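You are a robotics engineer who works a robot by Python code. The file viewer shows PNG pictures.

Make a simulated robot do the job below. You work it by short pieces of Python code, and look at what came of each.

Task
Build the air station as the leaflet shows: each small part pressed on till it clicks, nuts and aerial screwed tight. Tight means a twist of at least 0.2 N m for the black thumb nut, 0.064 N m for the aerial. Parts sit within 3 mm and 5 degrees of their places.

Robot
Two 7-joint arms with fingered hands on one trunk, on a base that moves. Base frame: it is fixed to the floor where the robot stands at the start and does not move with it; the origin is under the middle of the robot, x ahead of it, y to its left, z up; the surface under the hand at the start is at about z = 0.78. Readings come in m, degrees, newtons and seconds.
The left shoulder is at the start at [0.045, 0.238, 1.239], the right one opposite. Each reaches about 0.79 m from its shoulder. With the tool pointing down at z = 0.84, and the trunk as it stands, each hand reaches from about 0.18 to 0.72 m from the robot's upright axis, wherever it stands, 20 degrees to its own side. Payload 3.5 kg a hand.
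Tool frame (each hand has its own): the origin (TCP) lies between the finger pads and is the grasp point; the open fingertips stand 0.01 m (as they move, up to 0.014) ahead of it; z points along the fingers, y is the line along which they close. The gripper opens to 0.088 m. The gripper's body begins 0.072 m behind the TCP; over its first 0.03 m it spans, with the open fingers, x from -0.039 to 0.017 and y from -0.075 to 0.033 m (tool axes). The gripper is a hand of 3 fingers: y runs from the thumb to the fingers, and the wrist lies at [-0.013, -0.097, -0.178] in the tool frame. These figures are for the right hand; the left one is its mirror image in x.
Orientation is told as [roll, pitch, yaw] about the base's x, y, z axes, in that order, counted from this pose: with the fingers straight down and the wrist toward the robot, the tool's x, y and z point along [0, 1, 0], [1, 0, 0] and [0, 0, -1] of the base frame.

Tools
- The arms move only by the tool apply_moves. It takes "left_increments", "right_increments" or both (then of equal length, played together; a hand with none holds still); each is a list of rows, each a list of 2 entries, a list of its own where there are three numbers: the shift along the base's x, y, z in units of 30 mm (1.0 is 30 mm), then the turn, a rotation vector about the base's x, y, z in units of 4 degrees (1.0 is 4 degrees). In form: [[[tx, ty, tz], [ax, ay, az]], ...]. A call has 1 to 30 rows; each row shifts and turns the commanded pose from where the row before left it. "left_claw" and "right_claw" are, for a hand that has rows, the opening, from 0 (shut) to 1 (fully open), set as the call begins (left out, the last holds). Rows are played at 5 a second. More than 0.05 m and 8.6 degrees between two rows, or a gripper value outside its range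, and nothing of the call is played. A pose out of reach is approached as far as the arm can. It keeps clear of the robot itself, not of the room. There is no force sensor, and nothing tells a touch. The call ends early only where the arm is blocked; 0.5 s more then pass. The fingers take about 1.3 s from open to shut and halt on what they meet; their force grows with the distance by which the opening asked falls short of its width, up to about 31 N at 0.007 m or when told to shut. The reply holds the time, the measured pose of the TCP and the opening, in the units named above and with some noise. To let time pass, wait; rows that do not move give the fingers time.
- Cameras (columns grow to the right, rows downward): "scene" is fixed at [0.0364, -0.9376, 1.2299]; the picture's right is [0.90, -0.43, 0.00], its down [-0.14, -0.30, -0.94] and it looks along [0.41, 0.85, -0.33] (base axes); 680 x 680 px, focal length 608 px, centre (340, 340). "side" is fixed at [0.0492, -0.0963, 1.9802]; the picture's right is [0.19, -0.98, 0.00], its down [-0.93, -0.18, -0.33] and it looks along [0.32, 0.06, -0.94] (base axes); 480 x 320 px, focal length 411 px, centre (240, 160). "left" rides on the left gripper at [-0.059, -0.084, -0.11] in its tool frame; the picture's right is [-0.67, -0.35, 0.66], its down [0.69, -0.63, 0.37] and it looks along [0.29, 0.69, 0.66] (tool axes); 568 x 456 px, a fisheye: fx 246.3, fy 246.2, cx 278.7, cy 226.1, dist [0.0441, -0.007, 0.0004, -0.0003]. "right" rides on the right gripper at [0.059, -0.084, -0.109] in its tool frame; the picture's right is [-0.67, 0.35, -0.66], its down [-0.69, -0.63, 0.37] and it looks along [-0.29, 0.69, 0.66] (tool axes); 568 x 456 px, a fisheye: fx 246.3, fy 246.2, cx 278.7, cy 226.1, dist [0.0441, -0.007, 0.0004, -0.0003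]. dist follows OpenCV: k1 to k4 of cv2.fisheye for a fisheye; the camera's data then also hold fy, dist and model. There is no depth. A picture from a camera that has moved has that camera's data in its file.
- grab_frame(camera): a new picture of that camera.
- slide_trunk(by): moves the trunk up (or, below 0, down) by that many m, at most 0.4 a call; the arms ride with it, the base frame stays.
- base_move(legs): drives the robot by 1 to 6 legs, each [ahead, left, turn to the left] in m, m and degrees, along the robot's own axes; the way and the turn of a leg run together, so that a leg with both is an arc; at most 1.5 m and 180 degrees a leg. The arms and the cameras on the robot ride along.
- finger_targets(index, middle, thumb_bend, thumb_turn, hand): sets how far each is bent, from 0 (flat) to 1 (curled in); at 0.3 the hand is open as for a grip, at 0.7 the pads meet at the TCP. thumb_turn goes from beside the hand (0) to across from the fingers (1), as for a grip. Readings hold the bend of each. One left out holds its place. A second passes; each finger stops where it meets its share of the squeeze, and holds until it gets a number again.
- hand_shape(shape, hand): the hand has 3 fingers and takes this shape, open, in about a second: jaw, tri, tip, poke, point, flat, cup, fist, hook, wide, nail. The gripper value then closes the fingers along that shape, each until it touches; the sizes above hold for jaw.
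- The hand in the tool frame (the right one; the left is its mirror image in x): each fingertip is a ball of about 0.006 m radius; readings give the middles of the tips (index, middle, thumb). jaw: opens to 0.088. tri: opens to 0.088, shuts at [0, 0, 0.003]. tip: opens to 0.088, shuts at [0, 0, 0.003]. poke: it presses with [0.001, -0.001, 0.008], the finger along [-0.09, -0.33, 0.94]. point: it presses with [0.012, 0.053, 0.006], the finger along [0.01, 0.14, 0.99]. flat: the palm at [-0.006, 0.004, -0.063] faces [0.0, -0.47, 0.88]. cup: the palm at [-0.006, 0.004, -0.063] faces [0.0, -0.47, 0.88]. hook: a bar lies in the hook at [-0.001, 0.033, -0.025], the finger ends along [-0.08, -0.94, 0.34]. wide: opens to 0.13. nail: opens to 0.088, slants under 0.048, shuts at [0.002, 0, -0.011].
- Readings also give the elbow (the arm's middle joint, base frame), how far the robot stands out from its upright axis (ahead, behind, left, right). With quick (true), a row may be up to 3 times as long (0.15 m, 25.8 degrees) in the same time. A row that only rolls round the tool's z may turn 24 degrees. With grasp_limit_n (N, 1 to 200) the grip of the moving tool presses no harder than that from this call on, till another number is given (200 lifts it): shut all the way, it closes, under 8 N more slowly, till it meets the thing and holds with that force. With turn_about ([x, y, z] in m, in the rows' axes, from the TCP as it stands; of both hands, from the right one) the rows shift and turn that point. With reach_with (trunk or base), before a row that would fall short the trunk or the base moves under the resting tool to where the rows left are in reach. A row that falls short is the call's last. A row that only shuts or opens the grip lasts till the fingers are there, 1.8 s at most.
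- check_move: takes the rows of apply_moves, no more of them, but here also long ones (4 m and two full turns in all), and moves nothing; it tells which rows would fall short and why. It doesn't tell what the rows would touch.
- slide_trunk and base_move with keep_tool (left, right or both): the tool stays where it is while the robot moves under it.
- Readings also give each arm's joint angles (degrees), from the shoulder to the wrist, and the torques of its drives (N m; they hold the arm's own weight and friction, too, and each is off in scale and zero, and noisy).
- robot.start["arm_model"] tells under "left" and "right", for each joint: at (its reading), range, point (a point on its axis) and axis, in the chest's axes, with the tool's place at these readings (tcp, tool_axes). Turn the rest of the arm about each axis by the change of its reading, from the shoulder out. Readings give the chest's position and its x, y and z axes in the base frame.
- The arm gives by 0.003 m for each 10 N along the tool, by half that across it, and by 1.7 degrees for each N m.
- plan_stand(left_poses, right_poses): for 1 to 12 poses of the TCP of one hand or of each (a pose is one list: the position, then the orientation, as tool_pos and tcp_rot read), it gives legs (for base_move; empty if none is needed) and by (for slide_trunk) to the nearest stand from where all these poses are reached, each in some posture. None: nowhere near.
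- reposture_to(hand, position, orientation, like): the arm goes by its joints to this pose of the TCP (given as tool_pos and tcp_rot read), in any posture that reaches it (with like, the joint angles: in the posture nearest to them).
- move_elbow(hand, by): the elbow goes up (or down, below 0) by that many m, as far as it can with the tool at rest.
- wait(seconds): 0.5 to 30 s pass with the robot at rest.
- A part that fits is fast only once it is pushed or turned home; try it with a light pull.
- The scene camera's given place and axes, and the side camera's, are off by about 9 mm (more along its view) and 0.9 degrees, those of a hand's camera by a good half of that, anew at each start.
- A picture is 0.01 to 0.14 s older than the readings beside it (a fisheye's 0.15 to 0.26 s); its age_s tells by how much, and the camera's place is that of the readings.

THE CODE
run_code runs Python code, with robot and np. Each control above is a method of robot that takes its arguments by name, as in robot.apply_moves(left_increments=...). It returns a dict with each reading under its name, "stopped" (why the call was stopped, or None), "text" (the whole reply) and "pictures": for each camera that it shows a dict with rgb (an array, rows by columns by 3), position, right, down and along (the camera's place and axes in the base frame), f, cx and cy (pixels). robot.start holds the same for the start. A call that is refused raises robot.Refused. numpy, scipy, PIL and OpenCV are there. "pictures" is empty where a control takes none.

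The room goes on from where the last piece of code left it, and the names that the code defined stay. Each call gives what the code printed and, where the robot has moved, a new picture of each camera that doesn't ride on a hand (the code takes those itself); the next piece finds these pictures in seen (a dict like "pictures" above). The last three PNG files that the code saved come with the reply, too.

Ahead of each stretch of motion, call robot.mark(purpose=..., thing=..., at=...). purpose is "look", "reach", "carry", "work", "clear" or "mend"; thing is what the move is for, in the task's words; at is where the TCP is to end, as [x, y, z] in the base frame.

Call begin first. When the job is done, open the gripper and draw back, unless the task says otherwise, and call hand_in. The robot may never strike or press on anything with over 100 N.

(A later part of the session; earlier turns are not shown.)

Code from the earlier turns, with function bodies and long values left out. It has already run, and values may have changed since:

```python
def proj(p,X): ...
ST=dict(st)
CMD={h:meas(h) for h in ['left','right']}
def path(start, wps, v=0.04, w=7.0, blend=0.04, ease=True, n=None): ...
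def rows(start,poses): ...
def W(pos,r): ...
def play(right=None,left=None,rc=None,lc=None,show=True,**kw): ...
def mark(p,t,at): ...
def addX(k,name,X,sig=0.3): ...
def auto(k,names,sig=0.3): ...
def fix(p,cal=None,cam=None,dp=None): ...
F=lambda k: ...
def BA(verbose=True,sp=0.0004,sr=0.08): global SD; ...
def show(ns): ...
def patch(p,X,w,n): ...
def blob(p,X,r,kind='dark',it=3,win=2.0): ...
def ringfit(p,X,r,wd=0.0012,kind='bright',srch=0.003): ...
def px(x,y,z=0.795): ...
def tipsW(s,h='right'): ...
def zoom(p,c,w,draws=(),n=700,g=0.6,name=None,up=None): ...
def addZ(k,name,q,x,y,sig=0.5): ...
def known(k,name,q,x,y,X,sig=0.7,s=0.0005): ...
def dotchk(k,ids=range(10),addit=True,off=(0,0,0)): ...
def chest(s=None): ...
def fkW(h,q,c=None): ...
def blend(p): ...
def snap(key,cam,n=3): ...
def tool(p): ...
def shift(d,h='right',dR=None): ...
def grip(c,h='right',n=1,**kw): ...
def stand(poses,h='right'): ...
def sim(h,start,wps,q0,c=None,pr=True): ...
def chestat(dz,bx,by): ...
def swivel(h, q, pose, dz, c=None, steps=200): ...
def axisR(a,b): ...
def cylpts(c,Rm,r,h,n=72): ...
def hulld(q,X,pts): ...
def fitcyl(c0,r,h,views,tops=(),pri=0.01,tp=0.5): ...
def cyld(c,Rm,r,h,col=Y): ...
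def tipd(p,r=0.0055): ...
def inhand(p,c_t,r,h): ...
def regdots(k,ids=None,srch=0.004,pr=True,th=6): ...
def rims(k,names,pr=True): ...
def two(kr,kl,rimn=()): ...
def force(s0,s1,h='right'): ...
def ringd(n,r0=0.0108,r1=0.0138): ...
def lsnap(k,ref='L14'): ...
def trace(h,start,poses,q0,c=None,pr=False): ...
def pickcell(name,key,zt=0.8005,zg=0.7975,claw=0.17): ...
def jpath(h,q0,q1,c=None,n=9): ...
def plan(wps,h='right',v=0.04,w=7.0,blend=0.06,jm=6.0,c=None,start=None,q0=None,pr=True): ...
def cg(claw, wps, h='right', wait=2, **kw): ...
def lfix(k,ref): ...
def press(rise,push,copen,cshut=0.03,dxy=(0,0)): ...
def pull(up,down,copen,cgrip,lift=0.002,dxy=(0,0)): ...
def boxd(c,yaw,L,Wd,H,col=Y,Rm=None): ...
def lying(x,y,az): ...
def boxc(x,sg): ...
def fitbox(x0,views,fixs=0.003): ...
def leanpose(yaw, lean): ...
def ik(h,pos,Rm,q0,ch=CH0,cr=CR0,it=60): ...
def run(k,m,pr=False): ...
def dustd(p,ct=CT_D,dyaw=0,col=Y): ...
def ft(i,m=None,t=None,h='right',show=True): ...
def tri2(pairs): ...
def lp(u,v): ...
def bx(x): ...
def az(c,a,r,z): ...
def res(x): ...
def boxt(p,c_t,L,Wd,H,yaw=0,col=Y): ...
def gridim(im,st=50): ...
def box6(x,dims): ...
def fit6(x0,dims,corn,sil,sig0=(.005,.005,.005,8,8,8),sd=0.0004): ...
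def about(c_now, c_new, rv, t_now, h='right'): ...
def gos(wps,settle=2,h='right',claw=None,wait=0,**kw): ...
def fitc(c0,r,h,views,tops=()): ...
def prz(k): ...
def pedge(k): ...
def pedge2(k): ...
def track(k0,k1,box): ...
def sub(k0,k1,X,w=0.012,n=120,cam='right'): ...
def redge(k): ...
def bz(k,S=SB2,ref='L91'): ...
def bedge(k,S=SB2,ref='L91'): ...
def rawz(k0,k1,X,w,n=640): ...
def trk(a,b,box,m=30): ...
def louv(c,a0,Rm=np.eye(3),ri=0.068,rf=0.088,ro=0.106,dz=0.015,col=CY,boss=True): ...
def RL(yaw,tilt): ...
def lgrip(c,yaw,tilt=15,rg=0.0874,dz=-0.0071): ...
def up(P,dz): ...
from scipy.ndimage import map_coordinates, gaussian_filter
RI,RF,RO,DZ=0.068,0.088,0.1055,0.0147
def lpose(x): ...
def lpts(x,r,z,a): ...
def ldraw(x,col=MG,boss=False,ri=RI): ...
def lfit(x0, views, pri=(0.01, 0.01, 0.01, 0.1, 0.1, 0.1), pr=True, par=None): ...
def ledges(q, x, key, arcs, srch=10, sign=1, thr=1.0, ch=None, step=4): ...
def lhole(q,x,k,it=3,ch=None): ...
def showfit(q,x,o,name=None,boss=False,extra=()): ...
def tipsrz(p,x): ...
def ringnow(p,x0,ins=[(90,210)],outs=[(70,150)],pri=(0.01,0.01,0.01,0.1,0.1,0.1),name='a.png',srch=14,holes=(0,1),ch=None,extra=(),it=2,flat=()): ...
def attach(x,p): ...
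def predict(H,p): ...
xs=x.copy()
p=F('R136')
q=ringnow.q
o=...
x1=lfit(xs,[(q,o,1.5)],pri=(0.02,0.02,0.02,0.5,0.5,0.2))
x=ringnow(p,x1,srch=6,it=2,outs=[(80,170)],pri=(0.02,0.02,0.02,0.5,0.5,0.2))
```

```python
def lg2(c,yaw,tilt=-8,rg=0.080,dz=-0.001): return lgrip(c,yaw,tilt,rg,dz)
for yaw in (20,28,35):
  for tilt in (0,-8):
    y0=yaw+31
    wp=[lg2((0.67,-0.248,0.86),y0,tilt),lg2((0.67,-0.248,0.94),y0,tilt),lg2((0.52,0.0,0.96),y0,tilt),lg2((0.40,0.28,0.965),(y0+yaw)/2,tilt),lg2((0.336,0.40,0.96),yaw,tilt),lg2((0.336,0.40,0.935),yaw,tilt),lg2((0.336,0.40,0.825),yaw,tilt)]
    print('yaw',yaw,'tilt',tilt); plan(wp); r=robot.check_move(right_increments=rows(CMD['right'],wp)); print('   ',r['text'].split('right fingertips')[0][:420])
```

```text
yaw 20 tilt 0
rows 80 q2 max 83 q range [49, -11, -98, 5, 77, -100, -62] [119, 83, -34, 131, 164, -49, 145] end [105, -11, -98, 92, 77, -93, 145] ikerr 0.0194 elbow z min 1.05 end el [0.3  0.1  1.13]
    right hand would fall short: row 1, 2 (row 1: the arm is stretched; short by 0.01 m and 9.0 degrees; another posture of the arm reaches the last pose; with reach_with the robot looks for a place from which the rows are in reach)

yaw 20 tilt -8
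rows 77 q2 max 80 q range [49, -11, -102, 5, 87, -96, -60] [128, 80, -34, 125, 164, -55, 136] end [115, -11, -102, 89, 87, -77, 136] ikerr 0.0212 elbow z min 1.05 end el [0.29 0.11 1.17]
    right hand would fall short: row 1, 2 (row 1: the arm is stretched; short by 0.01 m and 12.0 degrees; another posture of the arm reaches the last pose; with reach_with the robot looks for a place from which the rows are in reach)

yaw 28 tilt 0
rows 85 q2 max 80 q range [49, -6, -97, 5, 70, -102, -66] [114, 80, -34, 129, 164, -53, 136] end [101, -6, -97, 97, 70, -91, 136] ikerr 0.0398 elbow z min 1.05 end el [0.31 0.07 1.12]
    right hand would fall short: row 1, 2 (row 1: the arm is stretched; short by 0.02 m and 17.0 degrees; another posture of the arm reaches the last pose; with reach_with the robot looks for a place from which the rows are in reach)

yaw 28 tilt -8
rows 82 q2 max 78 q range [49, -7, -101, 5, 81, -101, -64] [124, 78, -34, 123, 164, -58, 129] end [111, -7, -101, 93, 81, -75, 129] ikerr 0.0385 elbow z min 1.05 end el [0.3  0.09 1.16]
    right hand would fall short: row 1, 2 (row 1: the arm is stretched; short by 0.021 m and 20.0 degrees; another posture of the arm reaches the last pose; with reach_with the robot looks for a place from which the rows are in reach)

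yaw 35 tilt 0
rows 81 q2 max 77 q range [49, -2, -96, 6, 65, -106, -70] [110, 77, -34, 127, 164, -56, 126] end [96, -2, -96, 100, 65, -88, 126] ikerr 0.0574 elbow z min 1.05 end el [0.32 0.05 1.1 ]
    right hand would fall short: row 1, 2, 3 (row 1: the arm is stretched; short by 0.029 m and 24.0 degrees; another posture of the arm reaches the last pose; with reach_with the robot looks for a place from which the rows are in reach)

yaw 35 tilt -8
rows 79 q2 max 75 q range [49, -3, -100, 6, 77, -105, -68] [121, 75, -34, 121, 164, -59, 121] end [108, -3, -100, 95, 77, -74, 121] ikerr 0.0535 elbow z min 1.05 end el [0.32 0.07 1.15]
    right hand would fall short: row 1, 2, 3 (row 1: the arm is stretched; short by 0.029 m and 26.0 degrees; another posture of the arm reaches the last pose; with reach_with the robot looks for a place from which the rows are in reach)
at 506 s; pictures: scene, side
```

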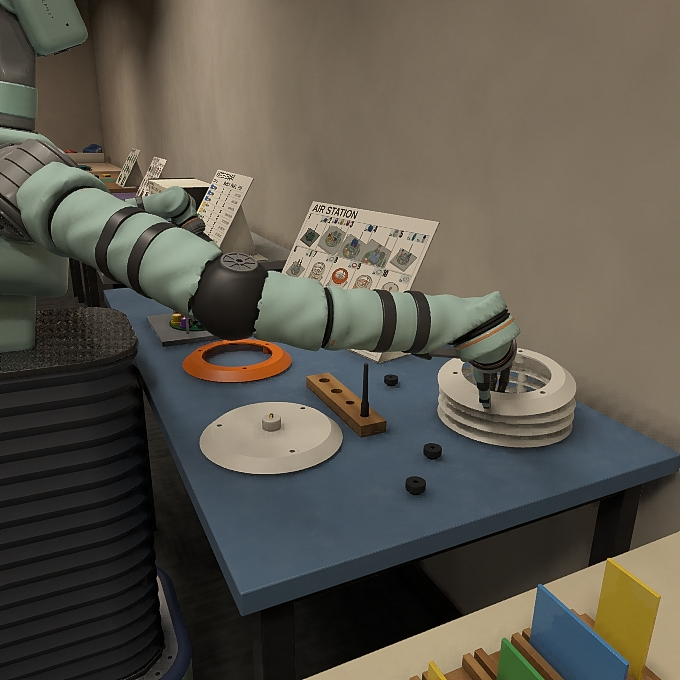

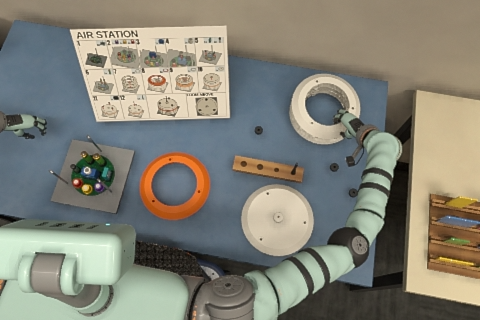

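```python
am=robot.start['arm_model']['right']; print(am if not isinstance(am,dict) else {k:(v if k!='joints' else [j['range'] for j in v]) for k,v in am.items()})
for yaw in (5,10,15):
  for tilt in (0,-8):
    y0=yaw+31
    wp=[lg2((0.67,-0.248,0.86),y0,tilt),lg2((0.67,-0.248,0.94),y0,tilt),lg2((0.56,0.0,0.96),y0+5,tilt),lg2((0.42,0.28,0.965),(y0+yaw)/2+5,tilt),lg2((0.336,0.40,0.96),yaw,tilt),lg2((0.336,0.40,0.935),yaw,tilt),lg2((0.336,0.40,0.825),yaw,tilt)]
    print('yaw',yaw,'tilt',tilt); plan(wp); r=robot.check_move(right_increments=rows(CMD['right'],wp)); print('   ',r['text'].split('right fingertips')[0][:200])
```

```text
{'at': [-18.8, 83.02, 51.17, 124.74, 117.9, -101.29, 56.67], 'range': [[-66.0, 170.0], [-23.0, 147.0], [-147.0, 147.0], [2.0, 144.0], [-164.0, 164.0], [-164.0, 164.0], [-172.0, 172.0]], 'point': [[0.0379, -0.1723, 0.0012], [0.0315, -0.2394, 0.0022], [0.0196, -0.3285, -0.0068], [0.0155, -0.5411, -0.0122], [0.0946, -0.5283, 0.0406], [0.2404, -0.4454, 0.1388], [0.2762, -0.4454, 0.097]], 'axis': [[-0.0005, -0.9552, 0.2961], [-0.9472, 0.0954, 0.3063], [-0.1318, -0.9862, -0.1002], [-0.5544, -0.0105, 0.8322], [0.7504, 0.4261, 0.5053], [0.8754, -0.4749, 0.0903], [0.6497, -0.0002, -0.7602]], 'slides': [False, False, False, False, False, False, False], 'tcp': [0.3481, -0.4328, -0.0327], 'tool_axes': [[-0.0009, 1.0, -0.001], [0.9981, 0.001, 0.0614], [0.0614, -0.001, -0.9981]]}
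yaw 5 tilt 0
rows 48 q2 max 76 q range [49, -19, -96, 41, 81, -116, -48] [118, 76, -34, 127, 134, -59, 157] end [106, -19, -96, 80, 88, -102, 156] ikerr 0.0001 elbow z min 1.05 end el [0.27 0.13 1.12]
    right hand would fall short: row 5, 6, 7 (row 5: the arm would meet the robot's body; short by 0.021 m and 3.0 degrees; no clear posture reaches the last pose from here; it does with the base 0.0 m ah
yaw 5 tilt -8
rows 48 q2 max 73 q range [49, -17, -95, 35, 91, -105, -48] [120, 73, -34, 121, 134, -59, 149] end [107, -17, -95, 79, 92, -95, 148] ikerr 0.0001 elbow z min 1.05 end el [0.28 0.13 1.13]
    right hand would fall short: row 5, 6, 7 (row 5: the arm would meet the robot's body; short by 0.02 m and 2.0 degrees; no clear posture reaches the last pose from here; it does with the base 0.0 m ahe
yaw 10 tilt 0
rows 51 q2 max 75 q range [49, -16, -95, 29, 81, -115, -49] [114, 75, -34, 126, 134, -59, 154] end [102, -16, -95, 85, 83, -103, 152] ikerr 0.0001 elbow z min 1.05 end el [0.28 0.12 1.11]
    right hand would fall short: row 5, 6, 7 (row 5: the arm would meet the robot's body; short by 0.02 m and 2.0 degrees; no clear posture reaches the last pose from here; it does with the base 0.0 m ahe
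yaw 10 tilt -8
rows 53 q2 max 71 q range [49, -14, -94, 18, 89, -104, -49] [118, 71, -34, 120, 134, -59, 145] end [104, -14, -94, 82, 89, -94, 144] ikerr 0.0001 elbow z min 1.05 end el [0.29 0.11 1.12]
    every row is in reach

yaw 15 tilt 0
rows 76 q2 max 78 q range [49, -14, -100, 5, 77, -97, -58] [124, 78, -34, 126, 164, -49, 150] end [110, -14, -100, 89, 82, -91, 150] ikerr 0.0071 elbow z min 1.05 end el [0.28 0.12 1.14]
    right hand would fall short: row 1, 2 (row 1: the arm is stretched; short by 0.004 m and 3.0 degrees; another posture of the arm reaches the last pose; with reach_with the robot looks for a place from
yaw 15 tilt -8
rows 73 q2 max 75 q range [49, -14, -103, 5, 89, -90, -54] [133, 75, -34, 120, 164, -54, 140] end [119, -14, -103, 86, 92, -75, 140] ikerr 0.0104 elbow z min 1.05 end el [0.27 0.13 1.18]
    right hand would fall short: row 1, 2 (row 1: the arm is stretched; short by 0.004 m and 6.0 degrees; the last pose is in reach with the trunk moved by 0.05 m; with reach_with the robot looks for a pl
at 506 s; pictures: scene, side
```

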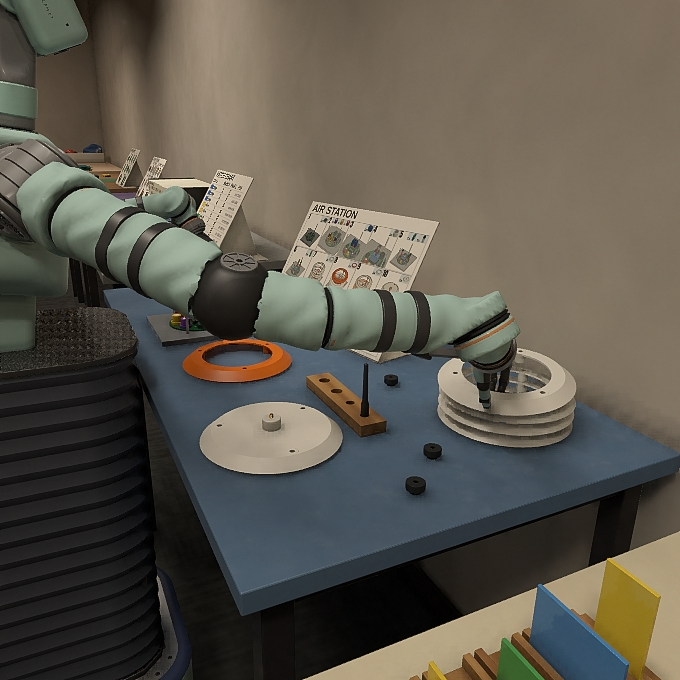

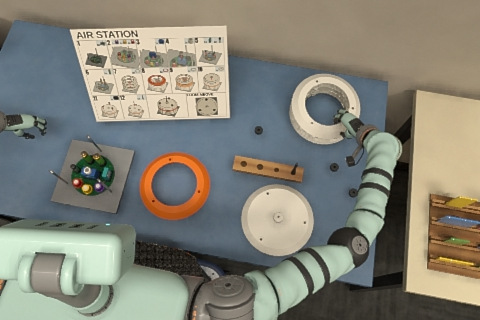

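```python
for yaw in (22,28):
  for tilt in (0,-8):
    y0=yaw+31-120
    wp=[lg2((0.67,-0.248,0.90),35,tilt),lg2((0.67,-0.248,0.90),-15,tilt),lg2((0.67,-0.248,0.90),y0,tilt),lg2((0.67,-0.248,0.84),y0,tilt),lg2((0.67,-0.248,0.94),y0,tilt),lg2((0.56,-0.05,0.96),y0+45,tilt),lg2((0.44,0.25,0.965),yaw,tilt),lg2((0.336,0.40,0.96),yaw,tilt),lg2((0.336,0.40,0.935),yaw,tilt),lg2((0.336,0.40,0.825),yaw,tilt)]
    print('yaw',yaw,'tilt',tilt); Q,E=trace('right',CMD['right'],path(CMD['right'],wp[:4],v=0.01,w=2,blend=0),ST['right_joint angles']); print(Q[-1].round(),E[:,0].max().round(4)); plan(wp[4:],start=wp[3],q0=Q[-1])
    r=robot.check_move(right_increments=rows(CMD['right'],wp)); print('   ',r['text'].split('right fingertips')[0][:200])
```

```text
yaw 22 tilt 0
[ 78.  40. -72.  51.  77. -98. 129.] 0.0001
rows 33 q2 max 60 q range [78, -9, -91, 51, 70, -119, 123] [102, 60, -67, 125, 91, -98, 141] end [90, -9, -91, 94, 70, -106, 138] ikerr 0.0001 elbow z min 1.06 end el [0.3  0.07 1.06]
    every row is in reach

yaw 22 tilt -8
[ 81.  41. -78.  46.  89. -91. 122.] 0.0001
rows 32 q2 max 62 q range [81, -8, -90, 46, 79, -108, 118] [108, 62, -73, 120, 98, -91, 134] end [94, -8, -90, 90, 79, -97, 132] ikerr 0.0001 elbow z min 1.09 end el [0.31 0.08 1.09]
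    every row is in reach

yaw 28 tilt 0
[ 76.  45. -71.  59.  75. -96. 126.] 0.0001
rows 32 q2 max 63 q range [76, -5, -90, 59, 66, -114, 113] [101, 63, -66, 126, 88, -96, 133] end [88, -5, -90, 97, 66, -102, 130] ikerr 0.0001 elbow z min 1.06 end el [0.31 0.05 1.06]
    every row is in reach

yaw 28 tilt -8
[ 80.  46. -77.  53.  87. -89. 118.] 0.0001
rows 31 q2 max 64 q range [80, -5, -90, 53, 76, -104, 109] [107, 64, -72, 121, 96, -89, 127] end [93, -5, -90, 93, 76, -94, 124] ikerr 0.0001 elbow z min 1.08 end el [0.31 0.06 1.08]
    every row is in reach
at 506 s; pictures: scene, side
```

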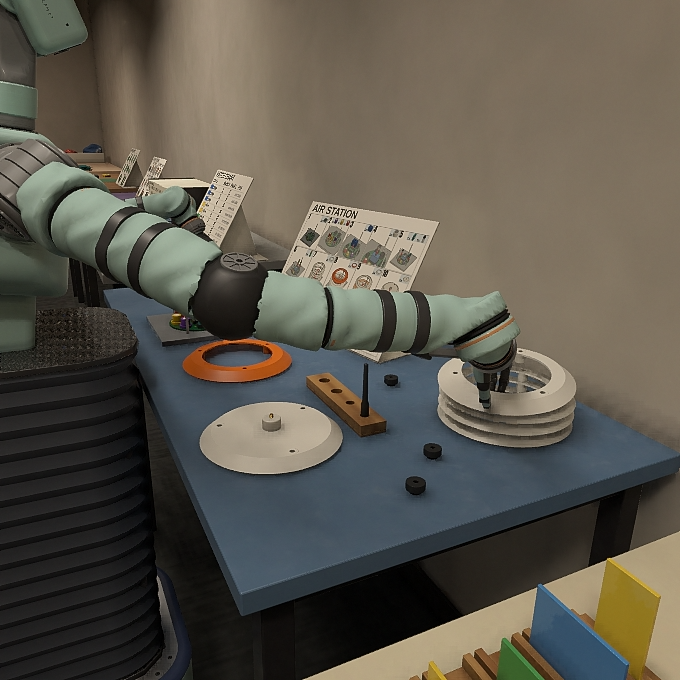

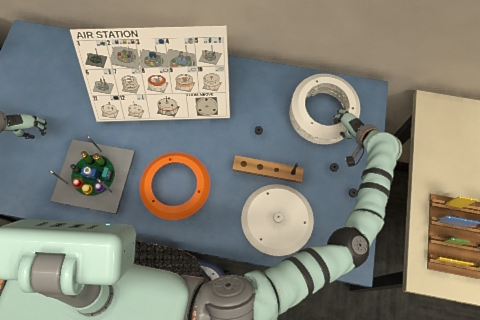

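```python
TL=-8
def lg2(c,yaw,tilt=TL,rg=0.0803,dz=-0.0005): return lgrip(c,yaw,tilt,rg,dz)
cs=np.array([0.671,-0.2482,0.8563])
mark('mend','white louvre',lg2(cs,-64)[0])
grip(0.47,grasp_limit_n=200)
wp=[shift([0,0,0.035]),up(lg2(cs,0,3),0.04),up(lg2(cs,-32,-5),0.04),up(lg2(cs,-64),0.035),up(lg2(cs,-64),0.022)]
s=plan(wp,v=0.03,w=8,blend=0.015,jm=8)
Q,E=trace('right',CMD['right'],s,ST['right_joint angles']); print(Q.round().astype(int)[::3])
snap('R137','right'); p=F('R137')
x=ringnow(p,xs,srch=14,it=3,outs=[(70,160)],pri=(0.02,0.02,0.02,0.2,0.2,0.2))
```

```text
t507.1 right [ 0.6003 -0.2959  0.8521] [  0.3 -15.1  34.7] err mm [-1.4  3.1 -1.3] w 0.0383 q [49, 62, -34, 49, 134, -59, -49] el [0.22, -0.31, 1.05]
rows 27 q2 max 76 q range [49, 45, -69, 47, 77, -100, -49] [81, 76, -34, 83, 134, -41, 122] end [80, 45, -69, 53, 87, -99, 122] ikerr 0.0001 elbow z min 1.05 end el [ 0.32 -0.2   1.11]
[[ 49  62 -34  49 134 -59 -49]
 [ 50  66 -36  54 131 -57 -40]
 [ 52  72 -45  67 117 -45 -19]
 [ 56  75 -53  75 103 -41   4]
 [ 60  76 -58  80  89 -44  27]
 [ 63  74 -61  83  81 -52  48]
 [ 67  71 -63  83  77 -65  70]
 [ 73  63 -66  78  80 -81  92]
 [ 79  53 -69  65  85 -95 113]
 [ 80  45 -70  53  87 -99 122]]
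c [ 0.6702 -0.2467  0.8527] tilt deg [1.67 1.04] yaw 33.90 n 52 rms 2.59 med 0.76
tips r,z,az [[61.7, 2.9, 176.3], [61.8, 3.7, 190.2], [108.4, -9.2, 181.2]]
at 507 s; pictures: scene, side, a.png
```

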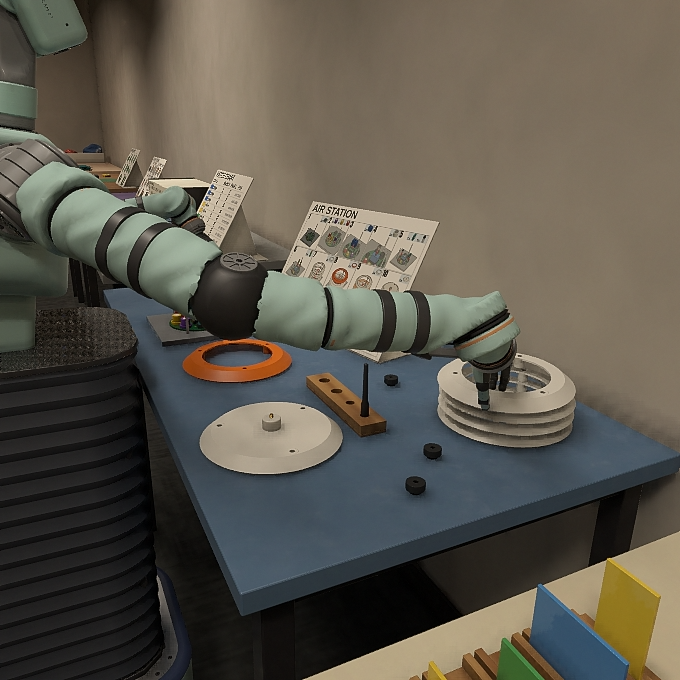

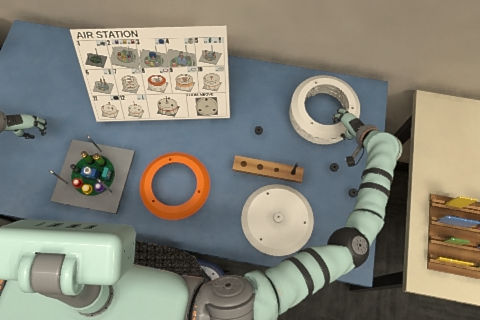

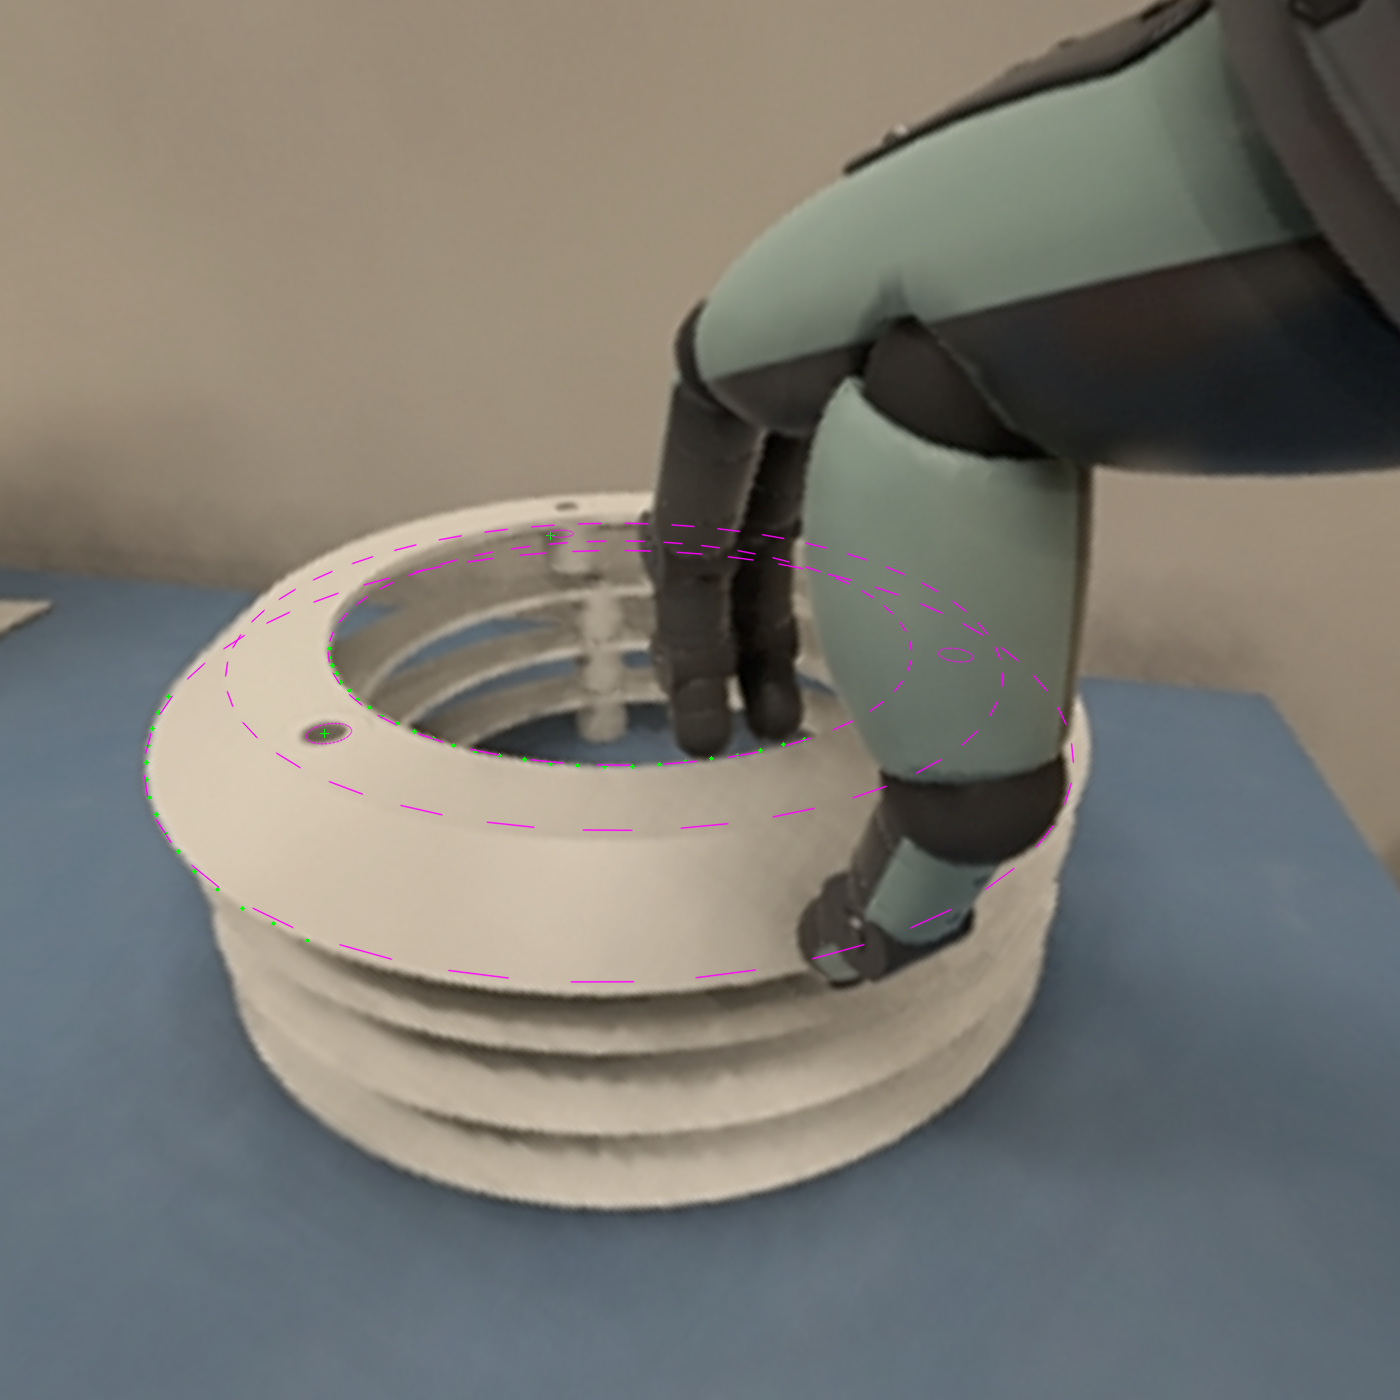

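```python
play(right=s+[s[-1]]*2)
snap('R138','right'); p=F('R138')
xs2=np.array([0.668,-0.2475,0.8563,0,0,np.radians(33)])
c,Rr_=lpose(xs2); t,Rm=tool(p); q=zoom(p,0.45*c+0.55*t,0.28,(),n=1400,g=0.8); showfit(q,xs2,{},'a.png');
```

```text
t513.8 right [ 0.6371 -0.1738  0.8767] [ -0.1   7.9 -64.3] err mm [ 0.4  1.8 -1.1] w 0.0409 q [80, 46, -70, 55, 88, -99, 123] el [0.32, -0.21, 1.11]
at 514 s; pictures: scene, side, a.png
```

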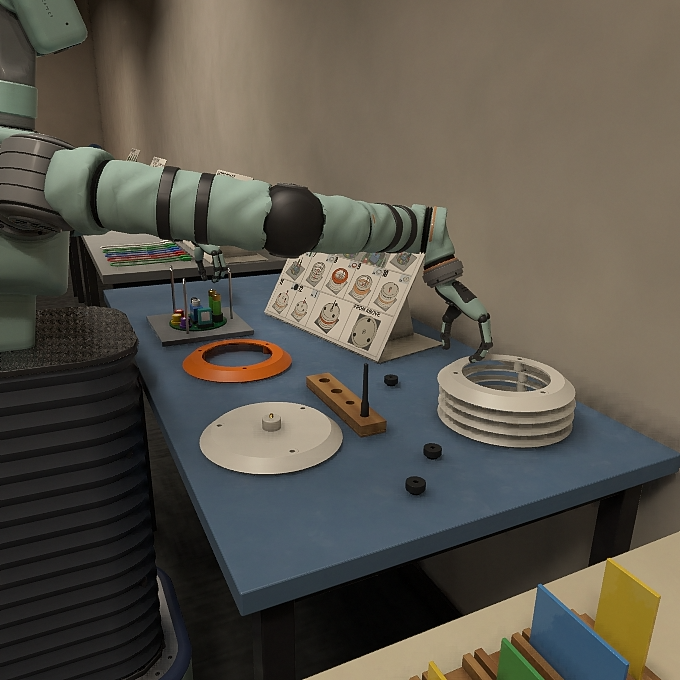

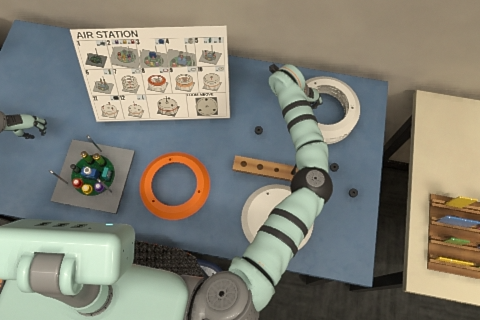

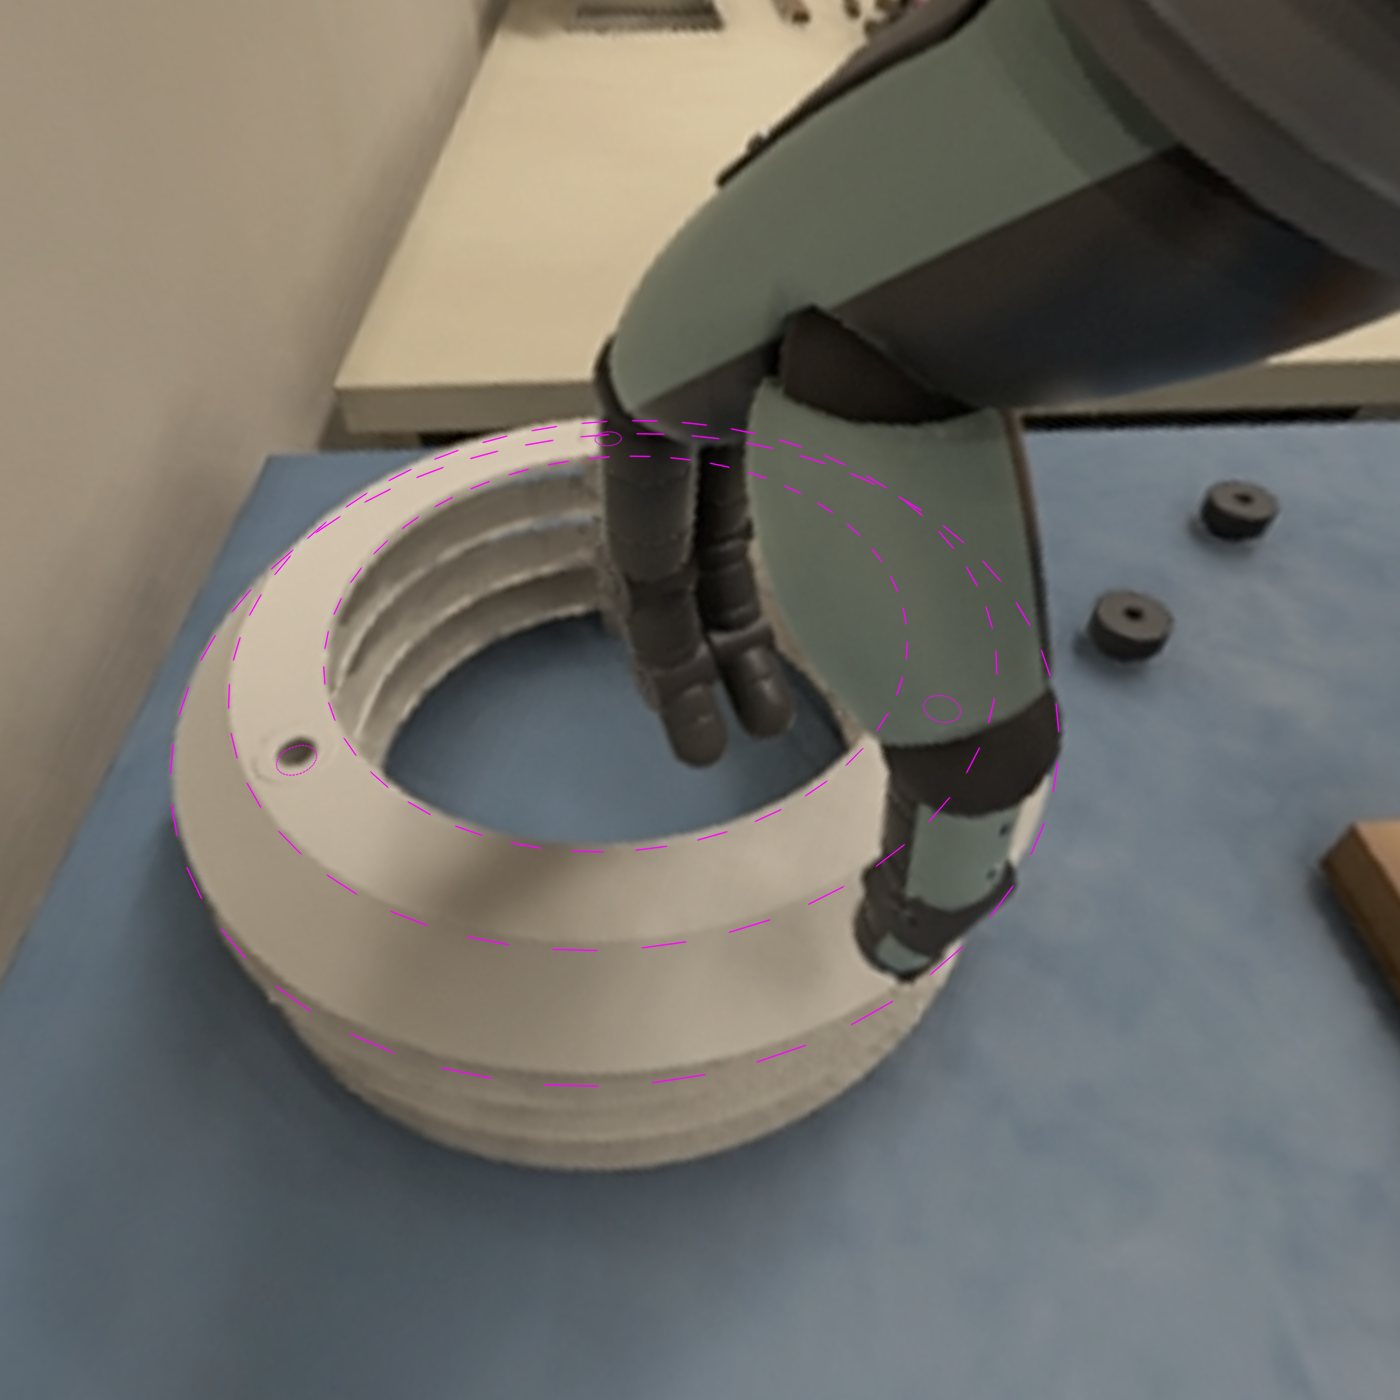

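```python
def ledges2(q,x,key,arcs,srch,ch=None,thr=0.8,sign=None,step=3):
    if sign is not None: return ledges(q,x,key,arcs,srch,sign,thr,ch,step)
    r,z={'in':(RI,0),'flat':(RF,0),'out':(RO,-DZ)}[key]; g=gaussian_filter(q['rgb'].astype(float),(1.5,1.5,0)); out=[]
    for a0,a1 in arcs:
        a=np.radians(np.arange(a0,a1+0.1,step)); U=proj(q,lpts(x,r,z,a)); T=proj(q,lpts(x,r,z,a+0.01))-U; T/=np.linalg.norm(T,axis=1)[:,None]; N=np.stack([T[:,1],-T[:,0]],1); ss=np.arange(-srch,srch+0.01,0.5)
        for u,t,n_ in zip(U,T,N):
            P=u[None,None]+ss[:,None,None]*n_+np.arange(-4,5,2)[None,:,None]*t
            if P.min()<0 or P.max()>len(g)-1: continue
            v=np.stack([map_coordinates(g[...,c],[P[...,1],P[...,0]],order=1).mean(1) for c in range(3)],1); d=np.linalg.norm(np.gradient(v,0.5,axis=0),axis=1)/1.73; j=d.argmax()
            if d[j]<thr or j in (0,len(ss)-1): continue
            m=abs(ss-ss[j])<=4; w=(d[m]-0.5*d[j]).clip(0); out.append(u+n_*(w*ss[m]).sum()/w.sum())
    return np.array(out).reshape(-1,2)
def ring2(p,x0,pri=(0.02,0.02,0.02,0.3,0.3,0.2),name='a.png',srch=(18,8,5),holes=(0,),extra=(),ch=None,far=True,x1=None):
    c,Rr_=lpose(x0); t,Rm=tool(p); q=zoom(p,0.45*c+0.55*t,0.28,(),n=1400,g=0.8); x=np.array(x0 if x1 is None else x1)
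    v=Rr_.T@(t-c); ah=np.degrees(np.arctan2(v[1],v[0]))
    for i,sr in enumerate(srch):
        o={'in':ledges2(q,x,'in',[(ah-95,ah+18)],sr),'out':ledges2(q,x,'out',[(ah-115,ah-12)],sr),'holes':{k:lhole(q,x,k,ch=ch) for k in holes}}
        if far: o['flat']=ledges2(q,x,'flat',[(ah-192,ah-160)],sr)
        x=lfit(x0,[(q,o,1.5)],pri=pri,pr=i==len(srch)-1)
    print('tips r,z,az',tipsrz(p,x)); showfit(q,x,o,name,extra=extra); ring2.q=q; ring2.o=o
    return x
x=ring2(p,xs2,far=False,pri=(0.02,0.02,0.02,0.01,0.01,0.2))
```

```text
c [ 0.6687 -0.2502  0.8549] tilt deg [-0.03 -0.32] yaw 32.64 n 81 rms 0.40 med 0.19
tips r,z,az [[57.8, 15.1, 73.7], [57.0, 14.9, 87.6], [109.4, 22.9, 80.8]]
at 514 s; pictures: a.png
```

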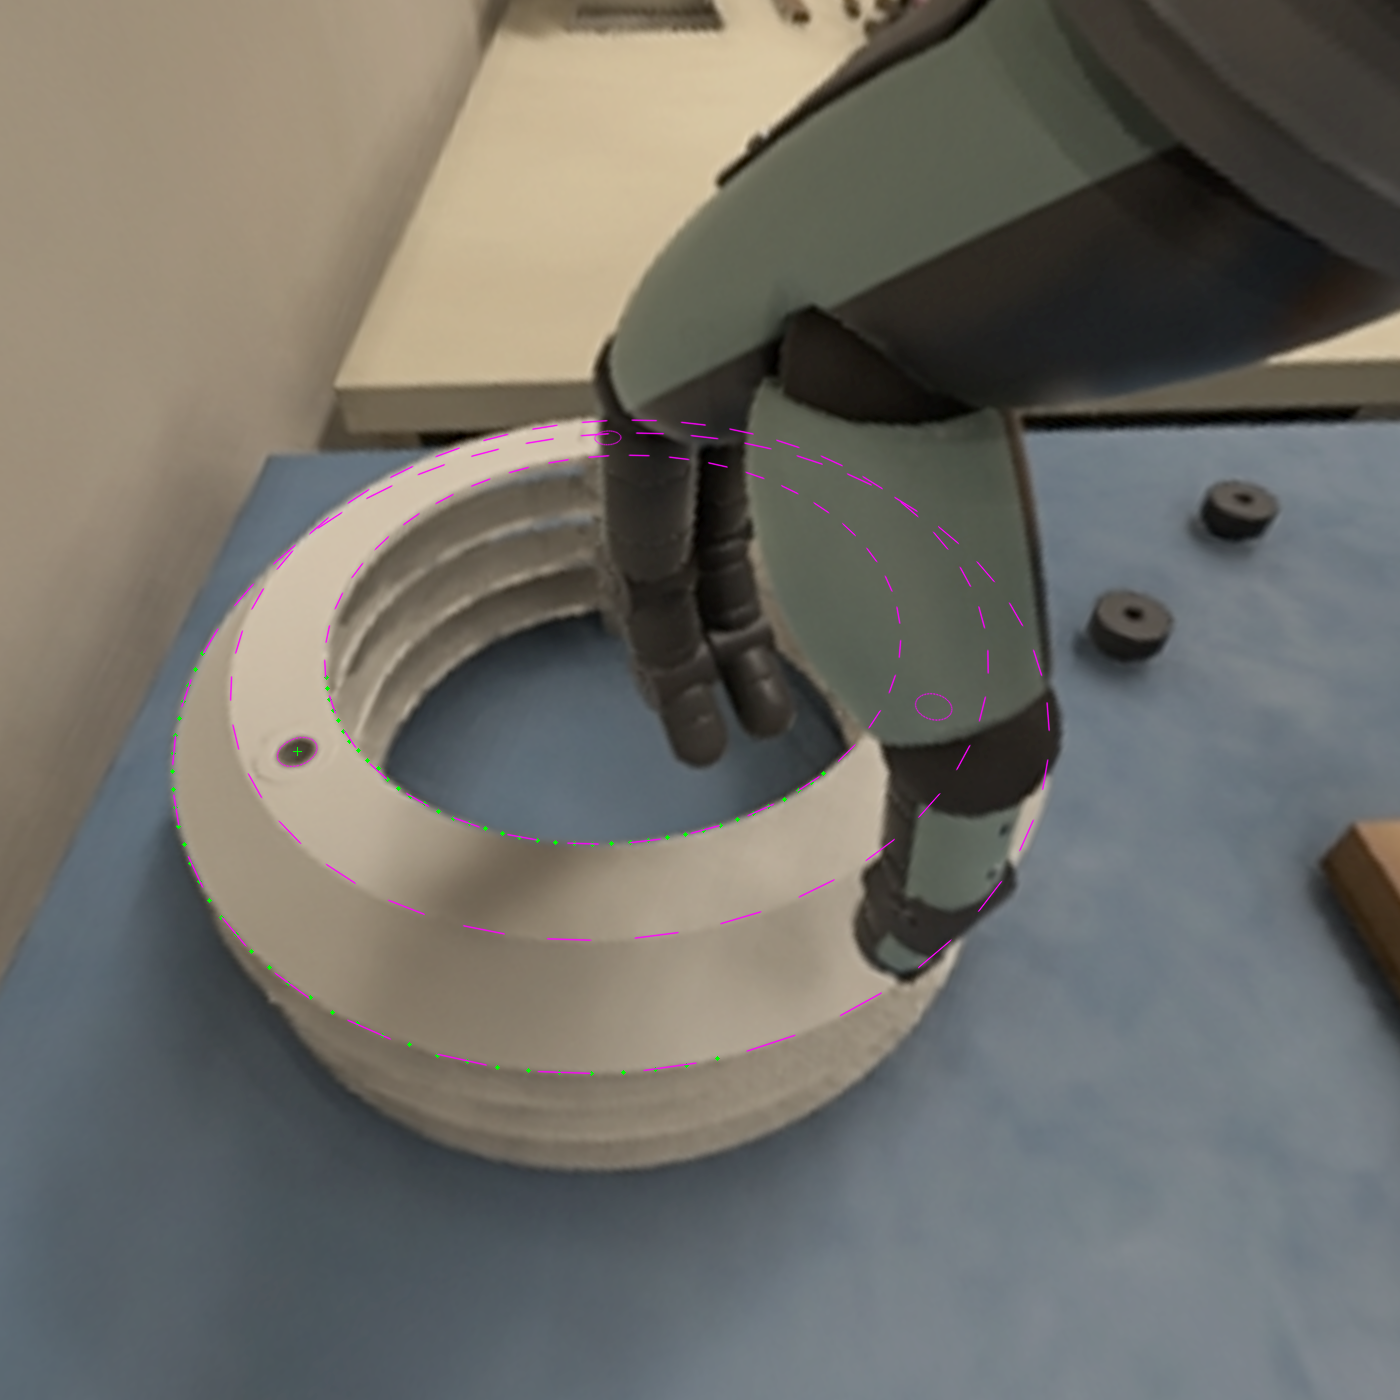

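```python
xs=ring2(p,xs2,far=False,pri=(0.02,0.02,0.0002,0.003,0.003,0.2),name=None)
yw=np.degrees(xs[5])+80-180
G=lg2(xs[:3],yw); err=tool(p)[0]-CMD['right'][0]; print(err,yw)
gos([(G[0]-err,G[1])],settle=2,v=0.007)
snap('R139','right'); p=F('R139')
x=ring2(p,xs,far=False,pri=(0.02,0.02,0.0003,0.003,0.003,0.2))
```

```text
c [ 0.6685 -0.2498  0.856 ] tilt deg [-0.26 -0.03] yaw 32.70 n 81 rms 0.54 med 0.28
tips r,z,az [[57.3, 14.2, 73.6], [56.5, 13.9, 87.6], [108.9, 22.1, 80.8]]
[-0.      0.0016 -0.0016] -67.30496123348351
t515.2 right [ 0.6376 -0.1751  0.8544] [ -0.2   7.9 -67.3] err mm [-0.8  1.9 -2.6] w 0.0409 q [80, 43, -71, 50, 86, -98, 124] el [0.33, -0.19, 1.1]
c [ 0.6681 -0.2492  0.8555] tilt deg [-0.31 -0.2 ] yaw 32.66 n 81 rms 0.51 med 0.30
tips r,z,az [[54.6, -6.8, 74.2], [54.8, -7.0, 88.8], [106.6, 1.2, 79.8]]
at 515 s; pictures: scene, side, a.png
```

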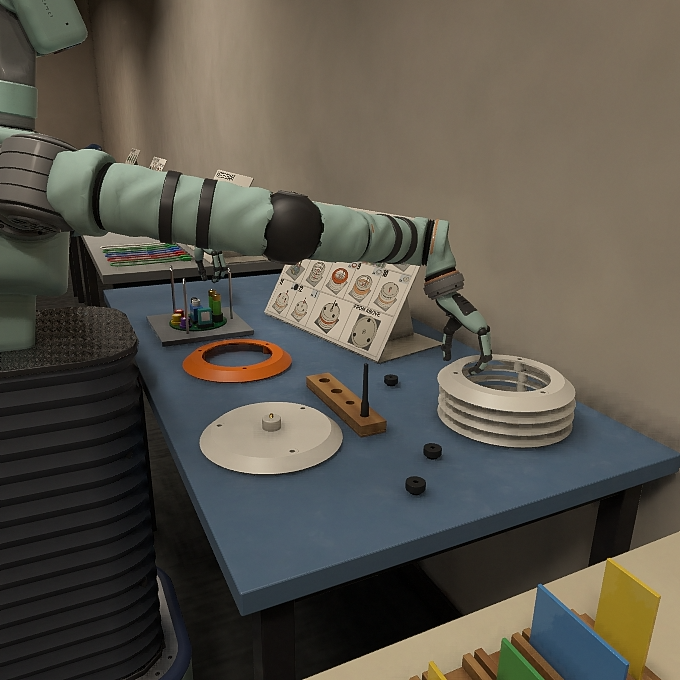

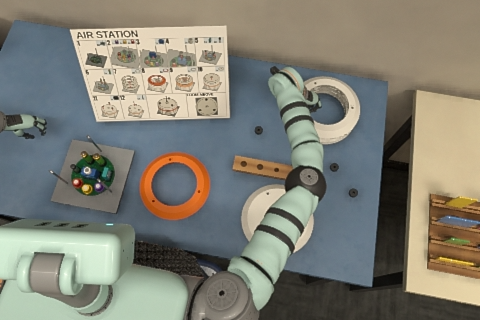

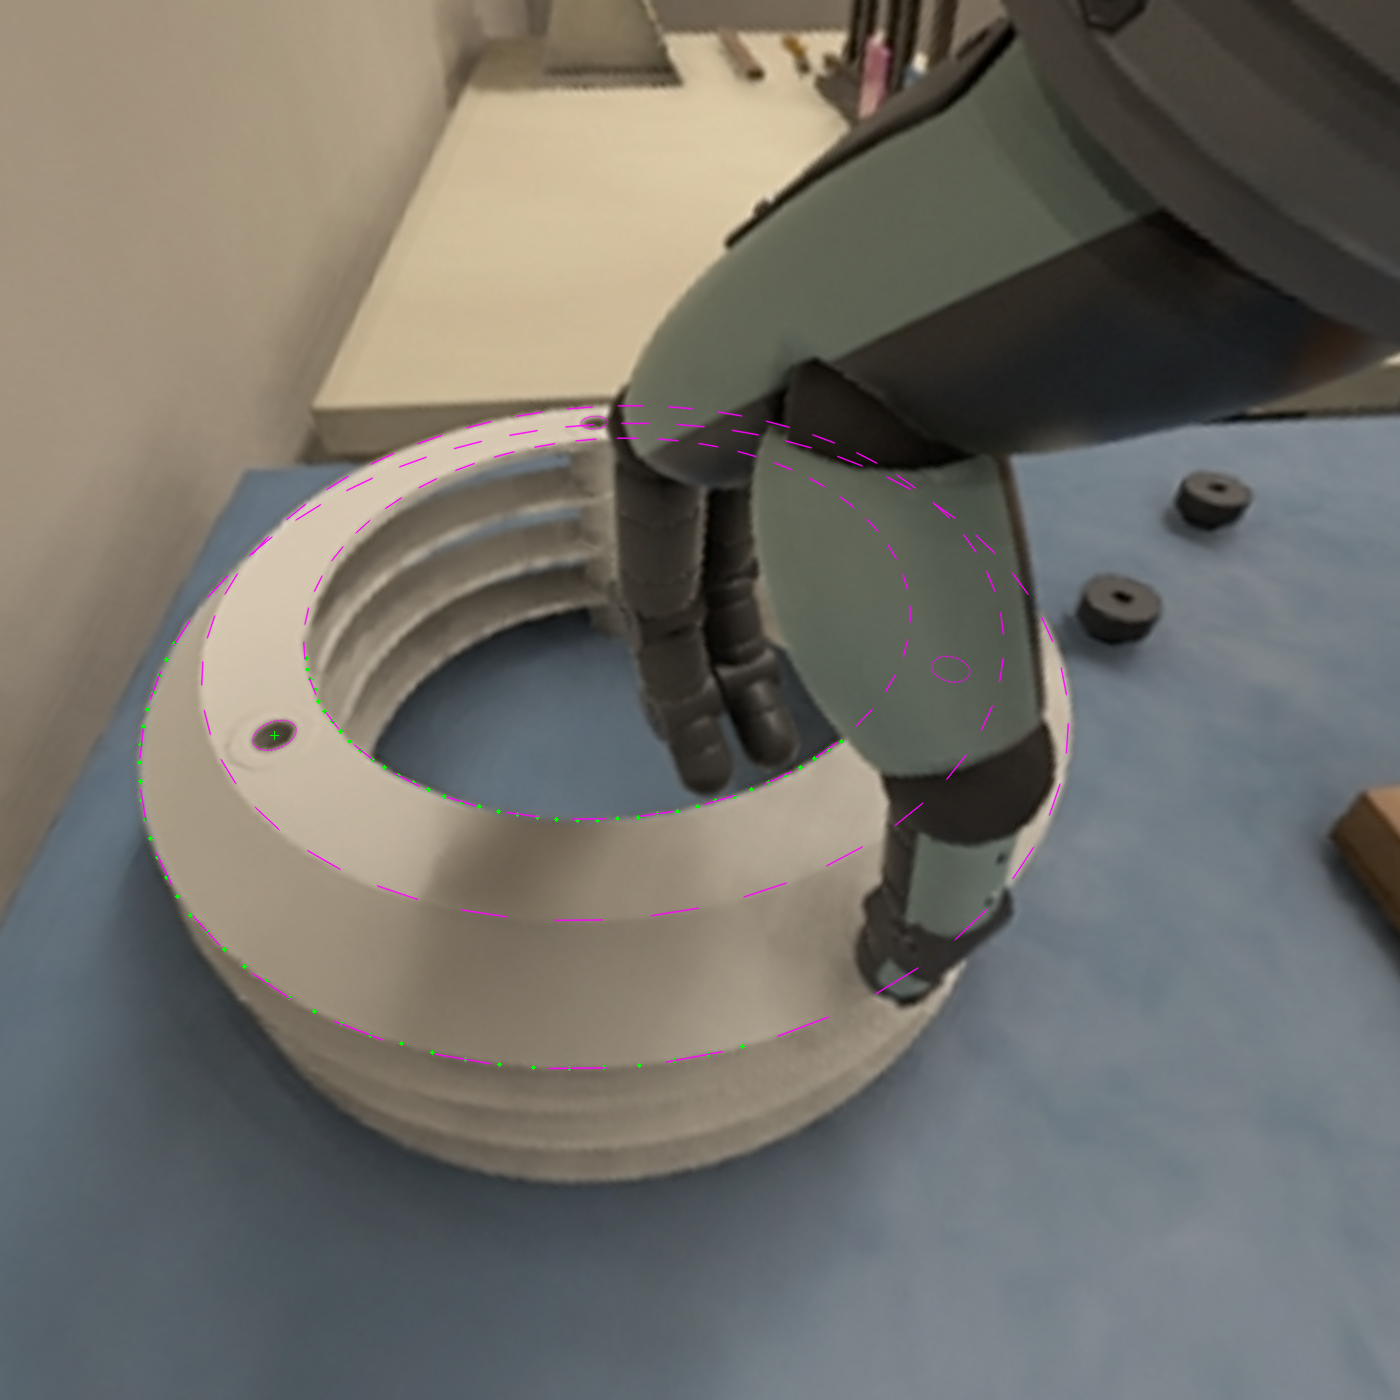

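```python
xs=x.copy()
grip(0.0,grasp_limit_n=4)
snap('R140','right'); p=F('R140')
x=ring2(p,xs,far=True,holes=(0,),srch=(30,14,6)); print(ST['right_fingertips'],ST['right_bend'])
print([lpts(x,0.078,-0.019,np.radians(120*k)).round(4) for k in range(3)])
```

```text
t516.8 right [ 0.6377 -0.1751  0.8541] [ -0.2   8.  -67.3] err mm [-0.7  1.9 -2.9] w 0.0191 q [80, 43, -71, 50, 86, -98, 124] el [0.33, -0.19, 1.1]
c [ 0.6684 -0.2485  0.8552] tilt deg [-0.3  -0.41] yaw 33.13 n 91 rms 0.41 med 0.16
tips r,z,az [[66.4, -5.6, 75.6], [65.0, -5.5, 88.0], [97.1, -0.2, 79.5]]
[[0.0047, 0.0138, 0.0033], [-0.0095, 0.0157, 0.003], [0.0002, -0.0176, 0.0025]] [0.63, 0.62, 0.6, 1.0]
[array([ 0.7339, -0.206 ,  0.8365]), array([ 0.599 , -0.2134,  0.8356]), array([ 0.6728, -0.3265,  0.8367])]
at 517 s; pictures: scene, side, a.png
```

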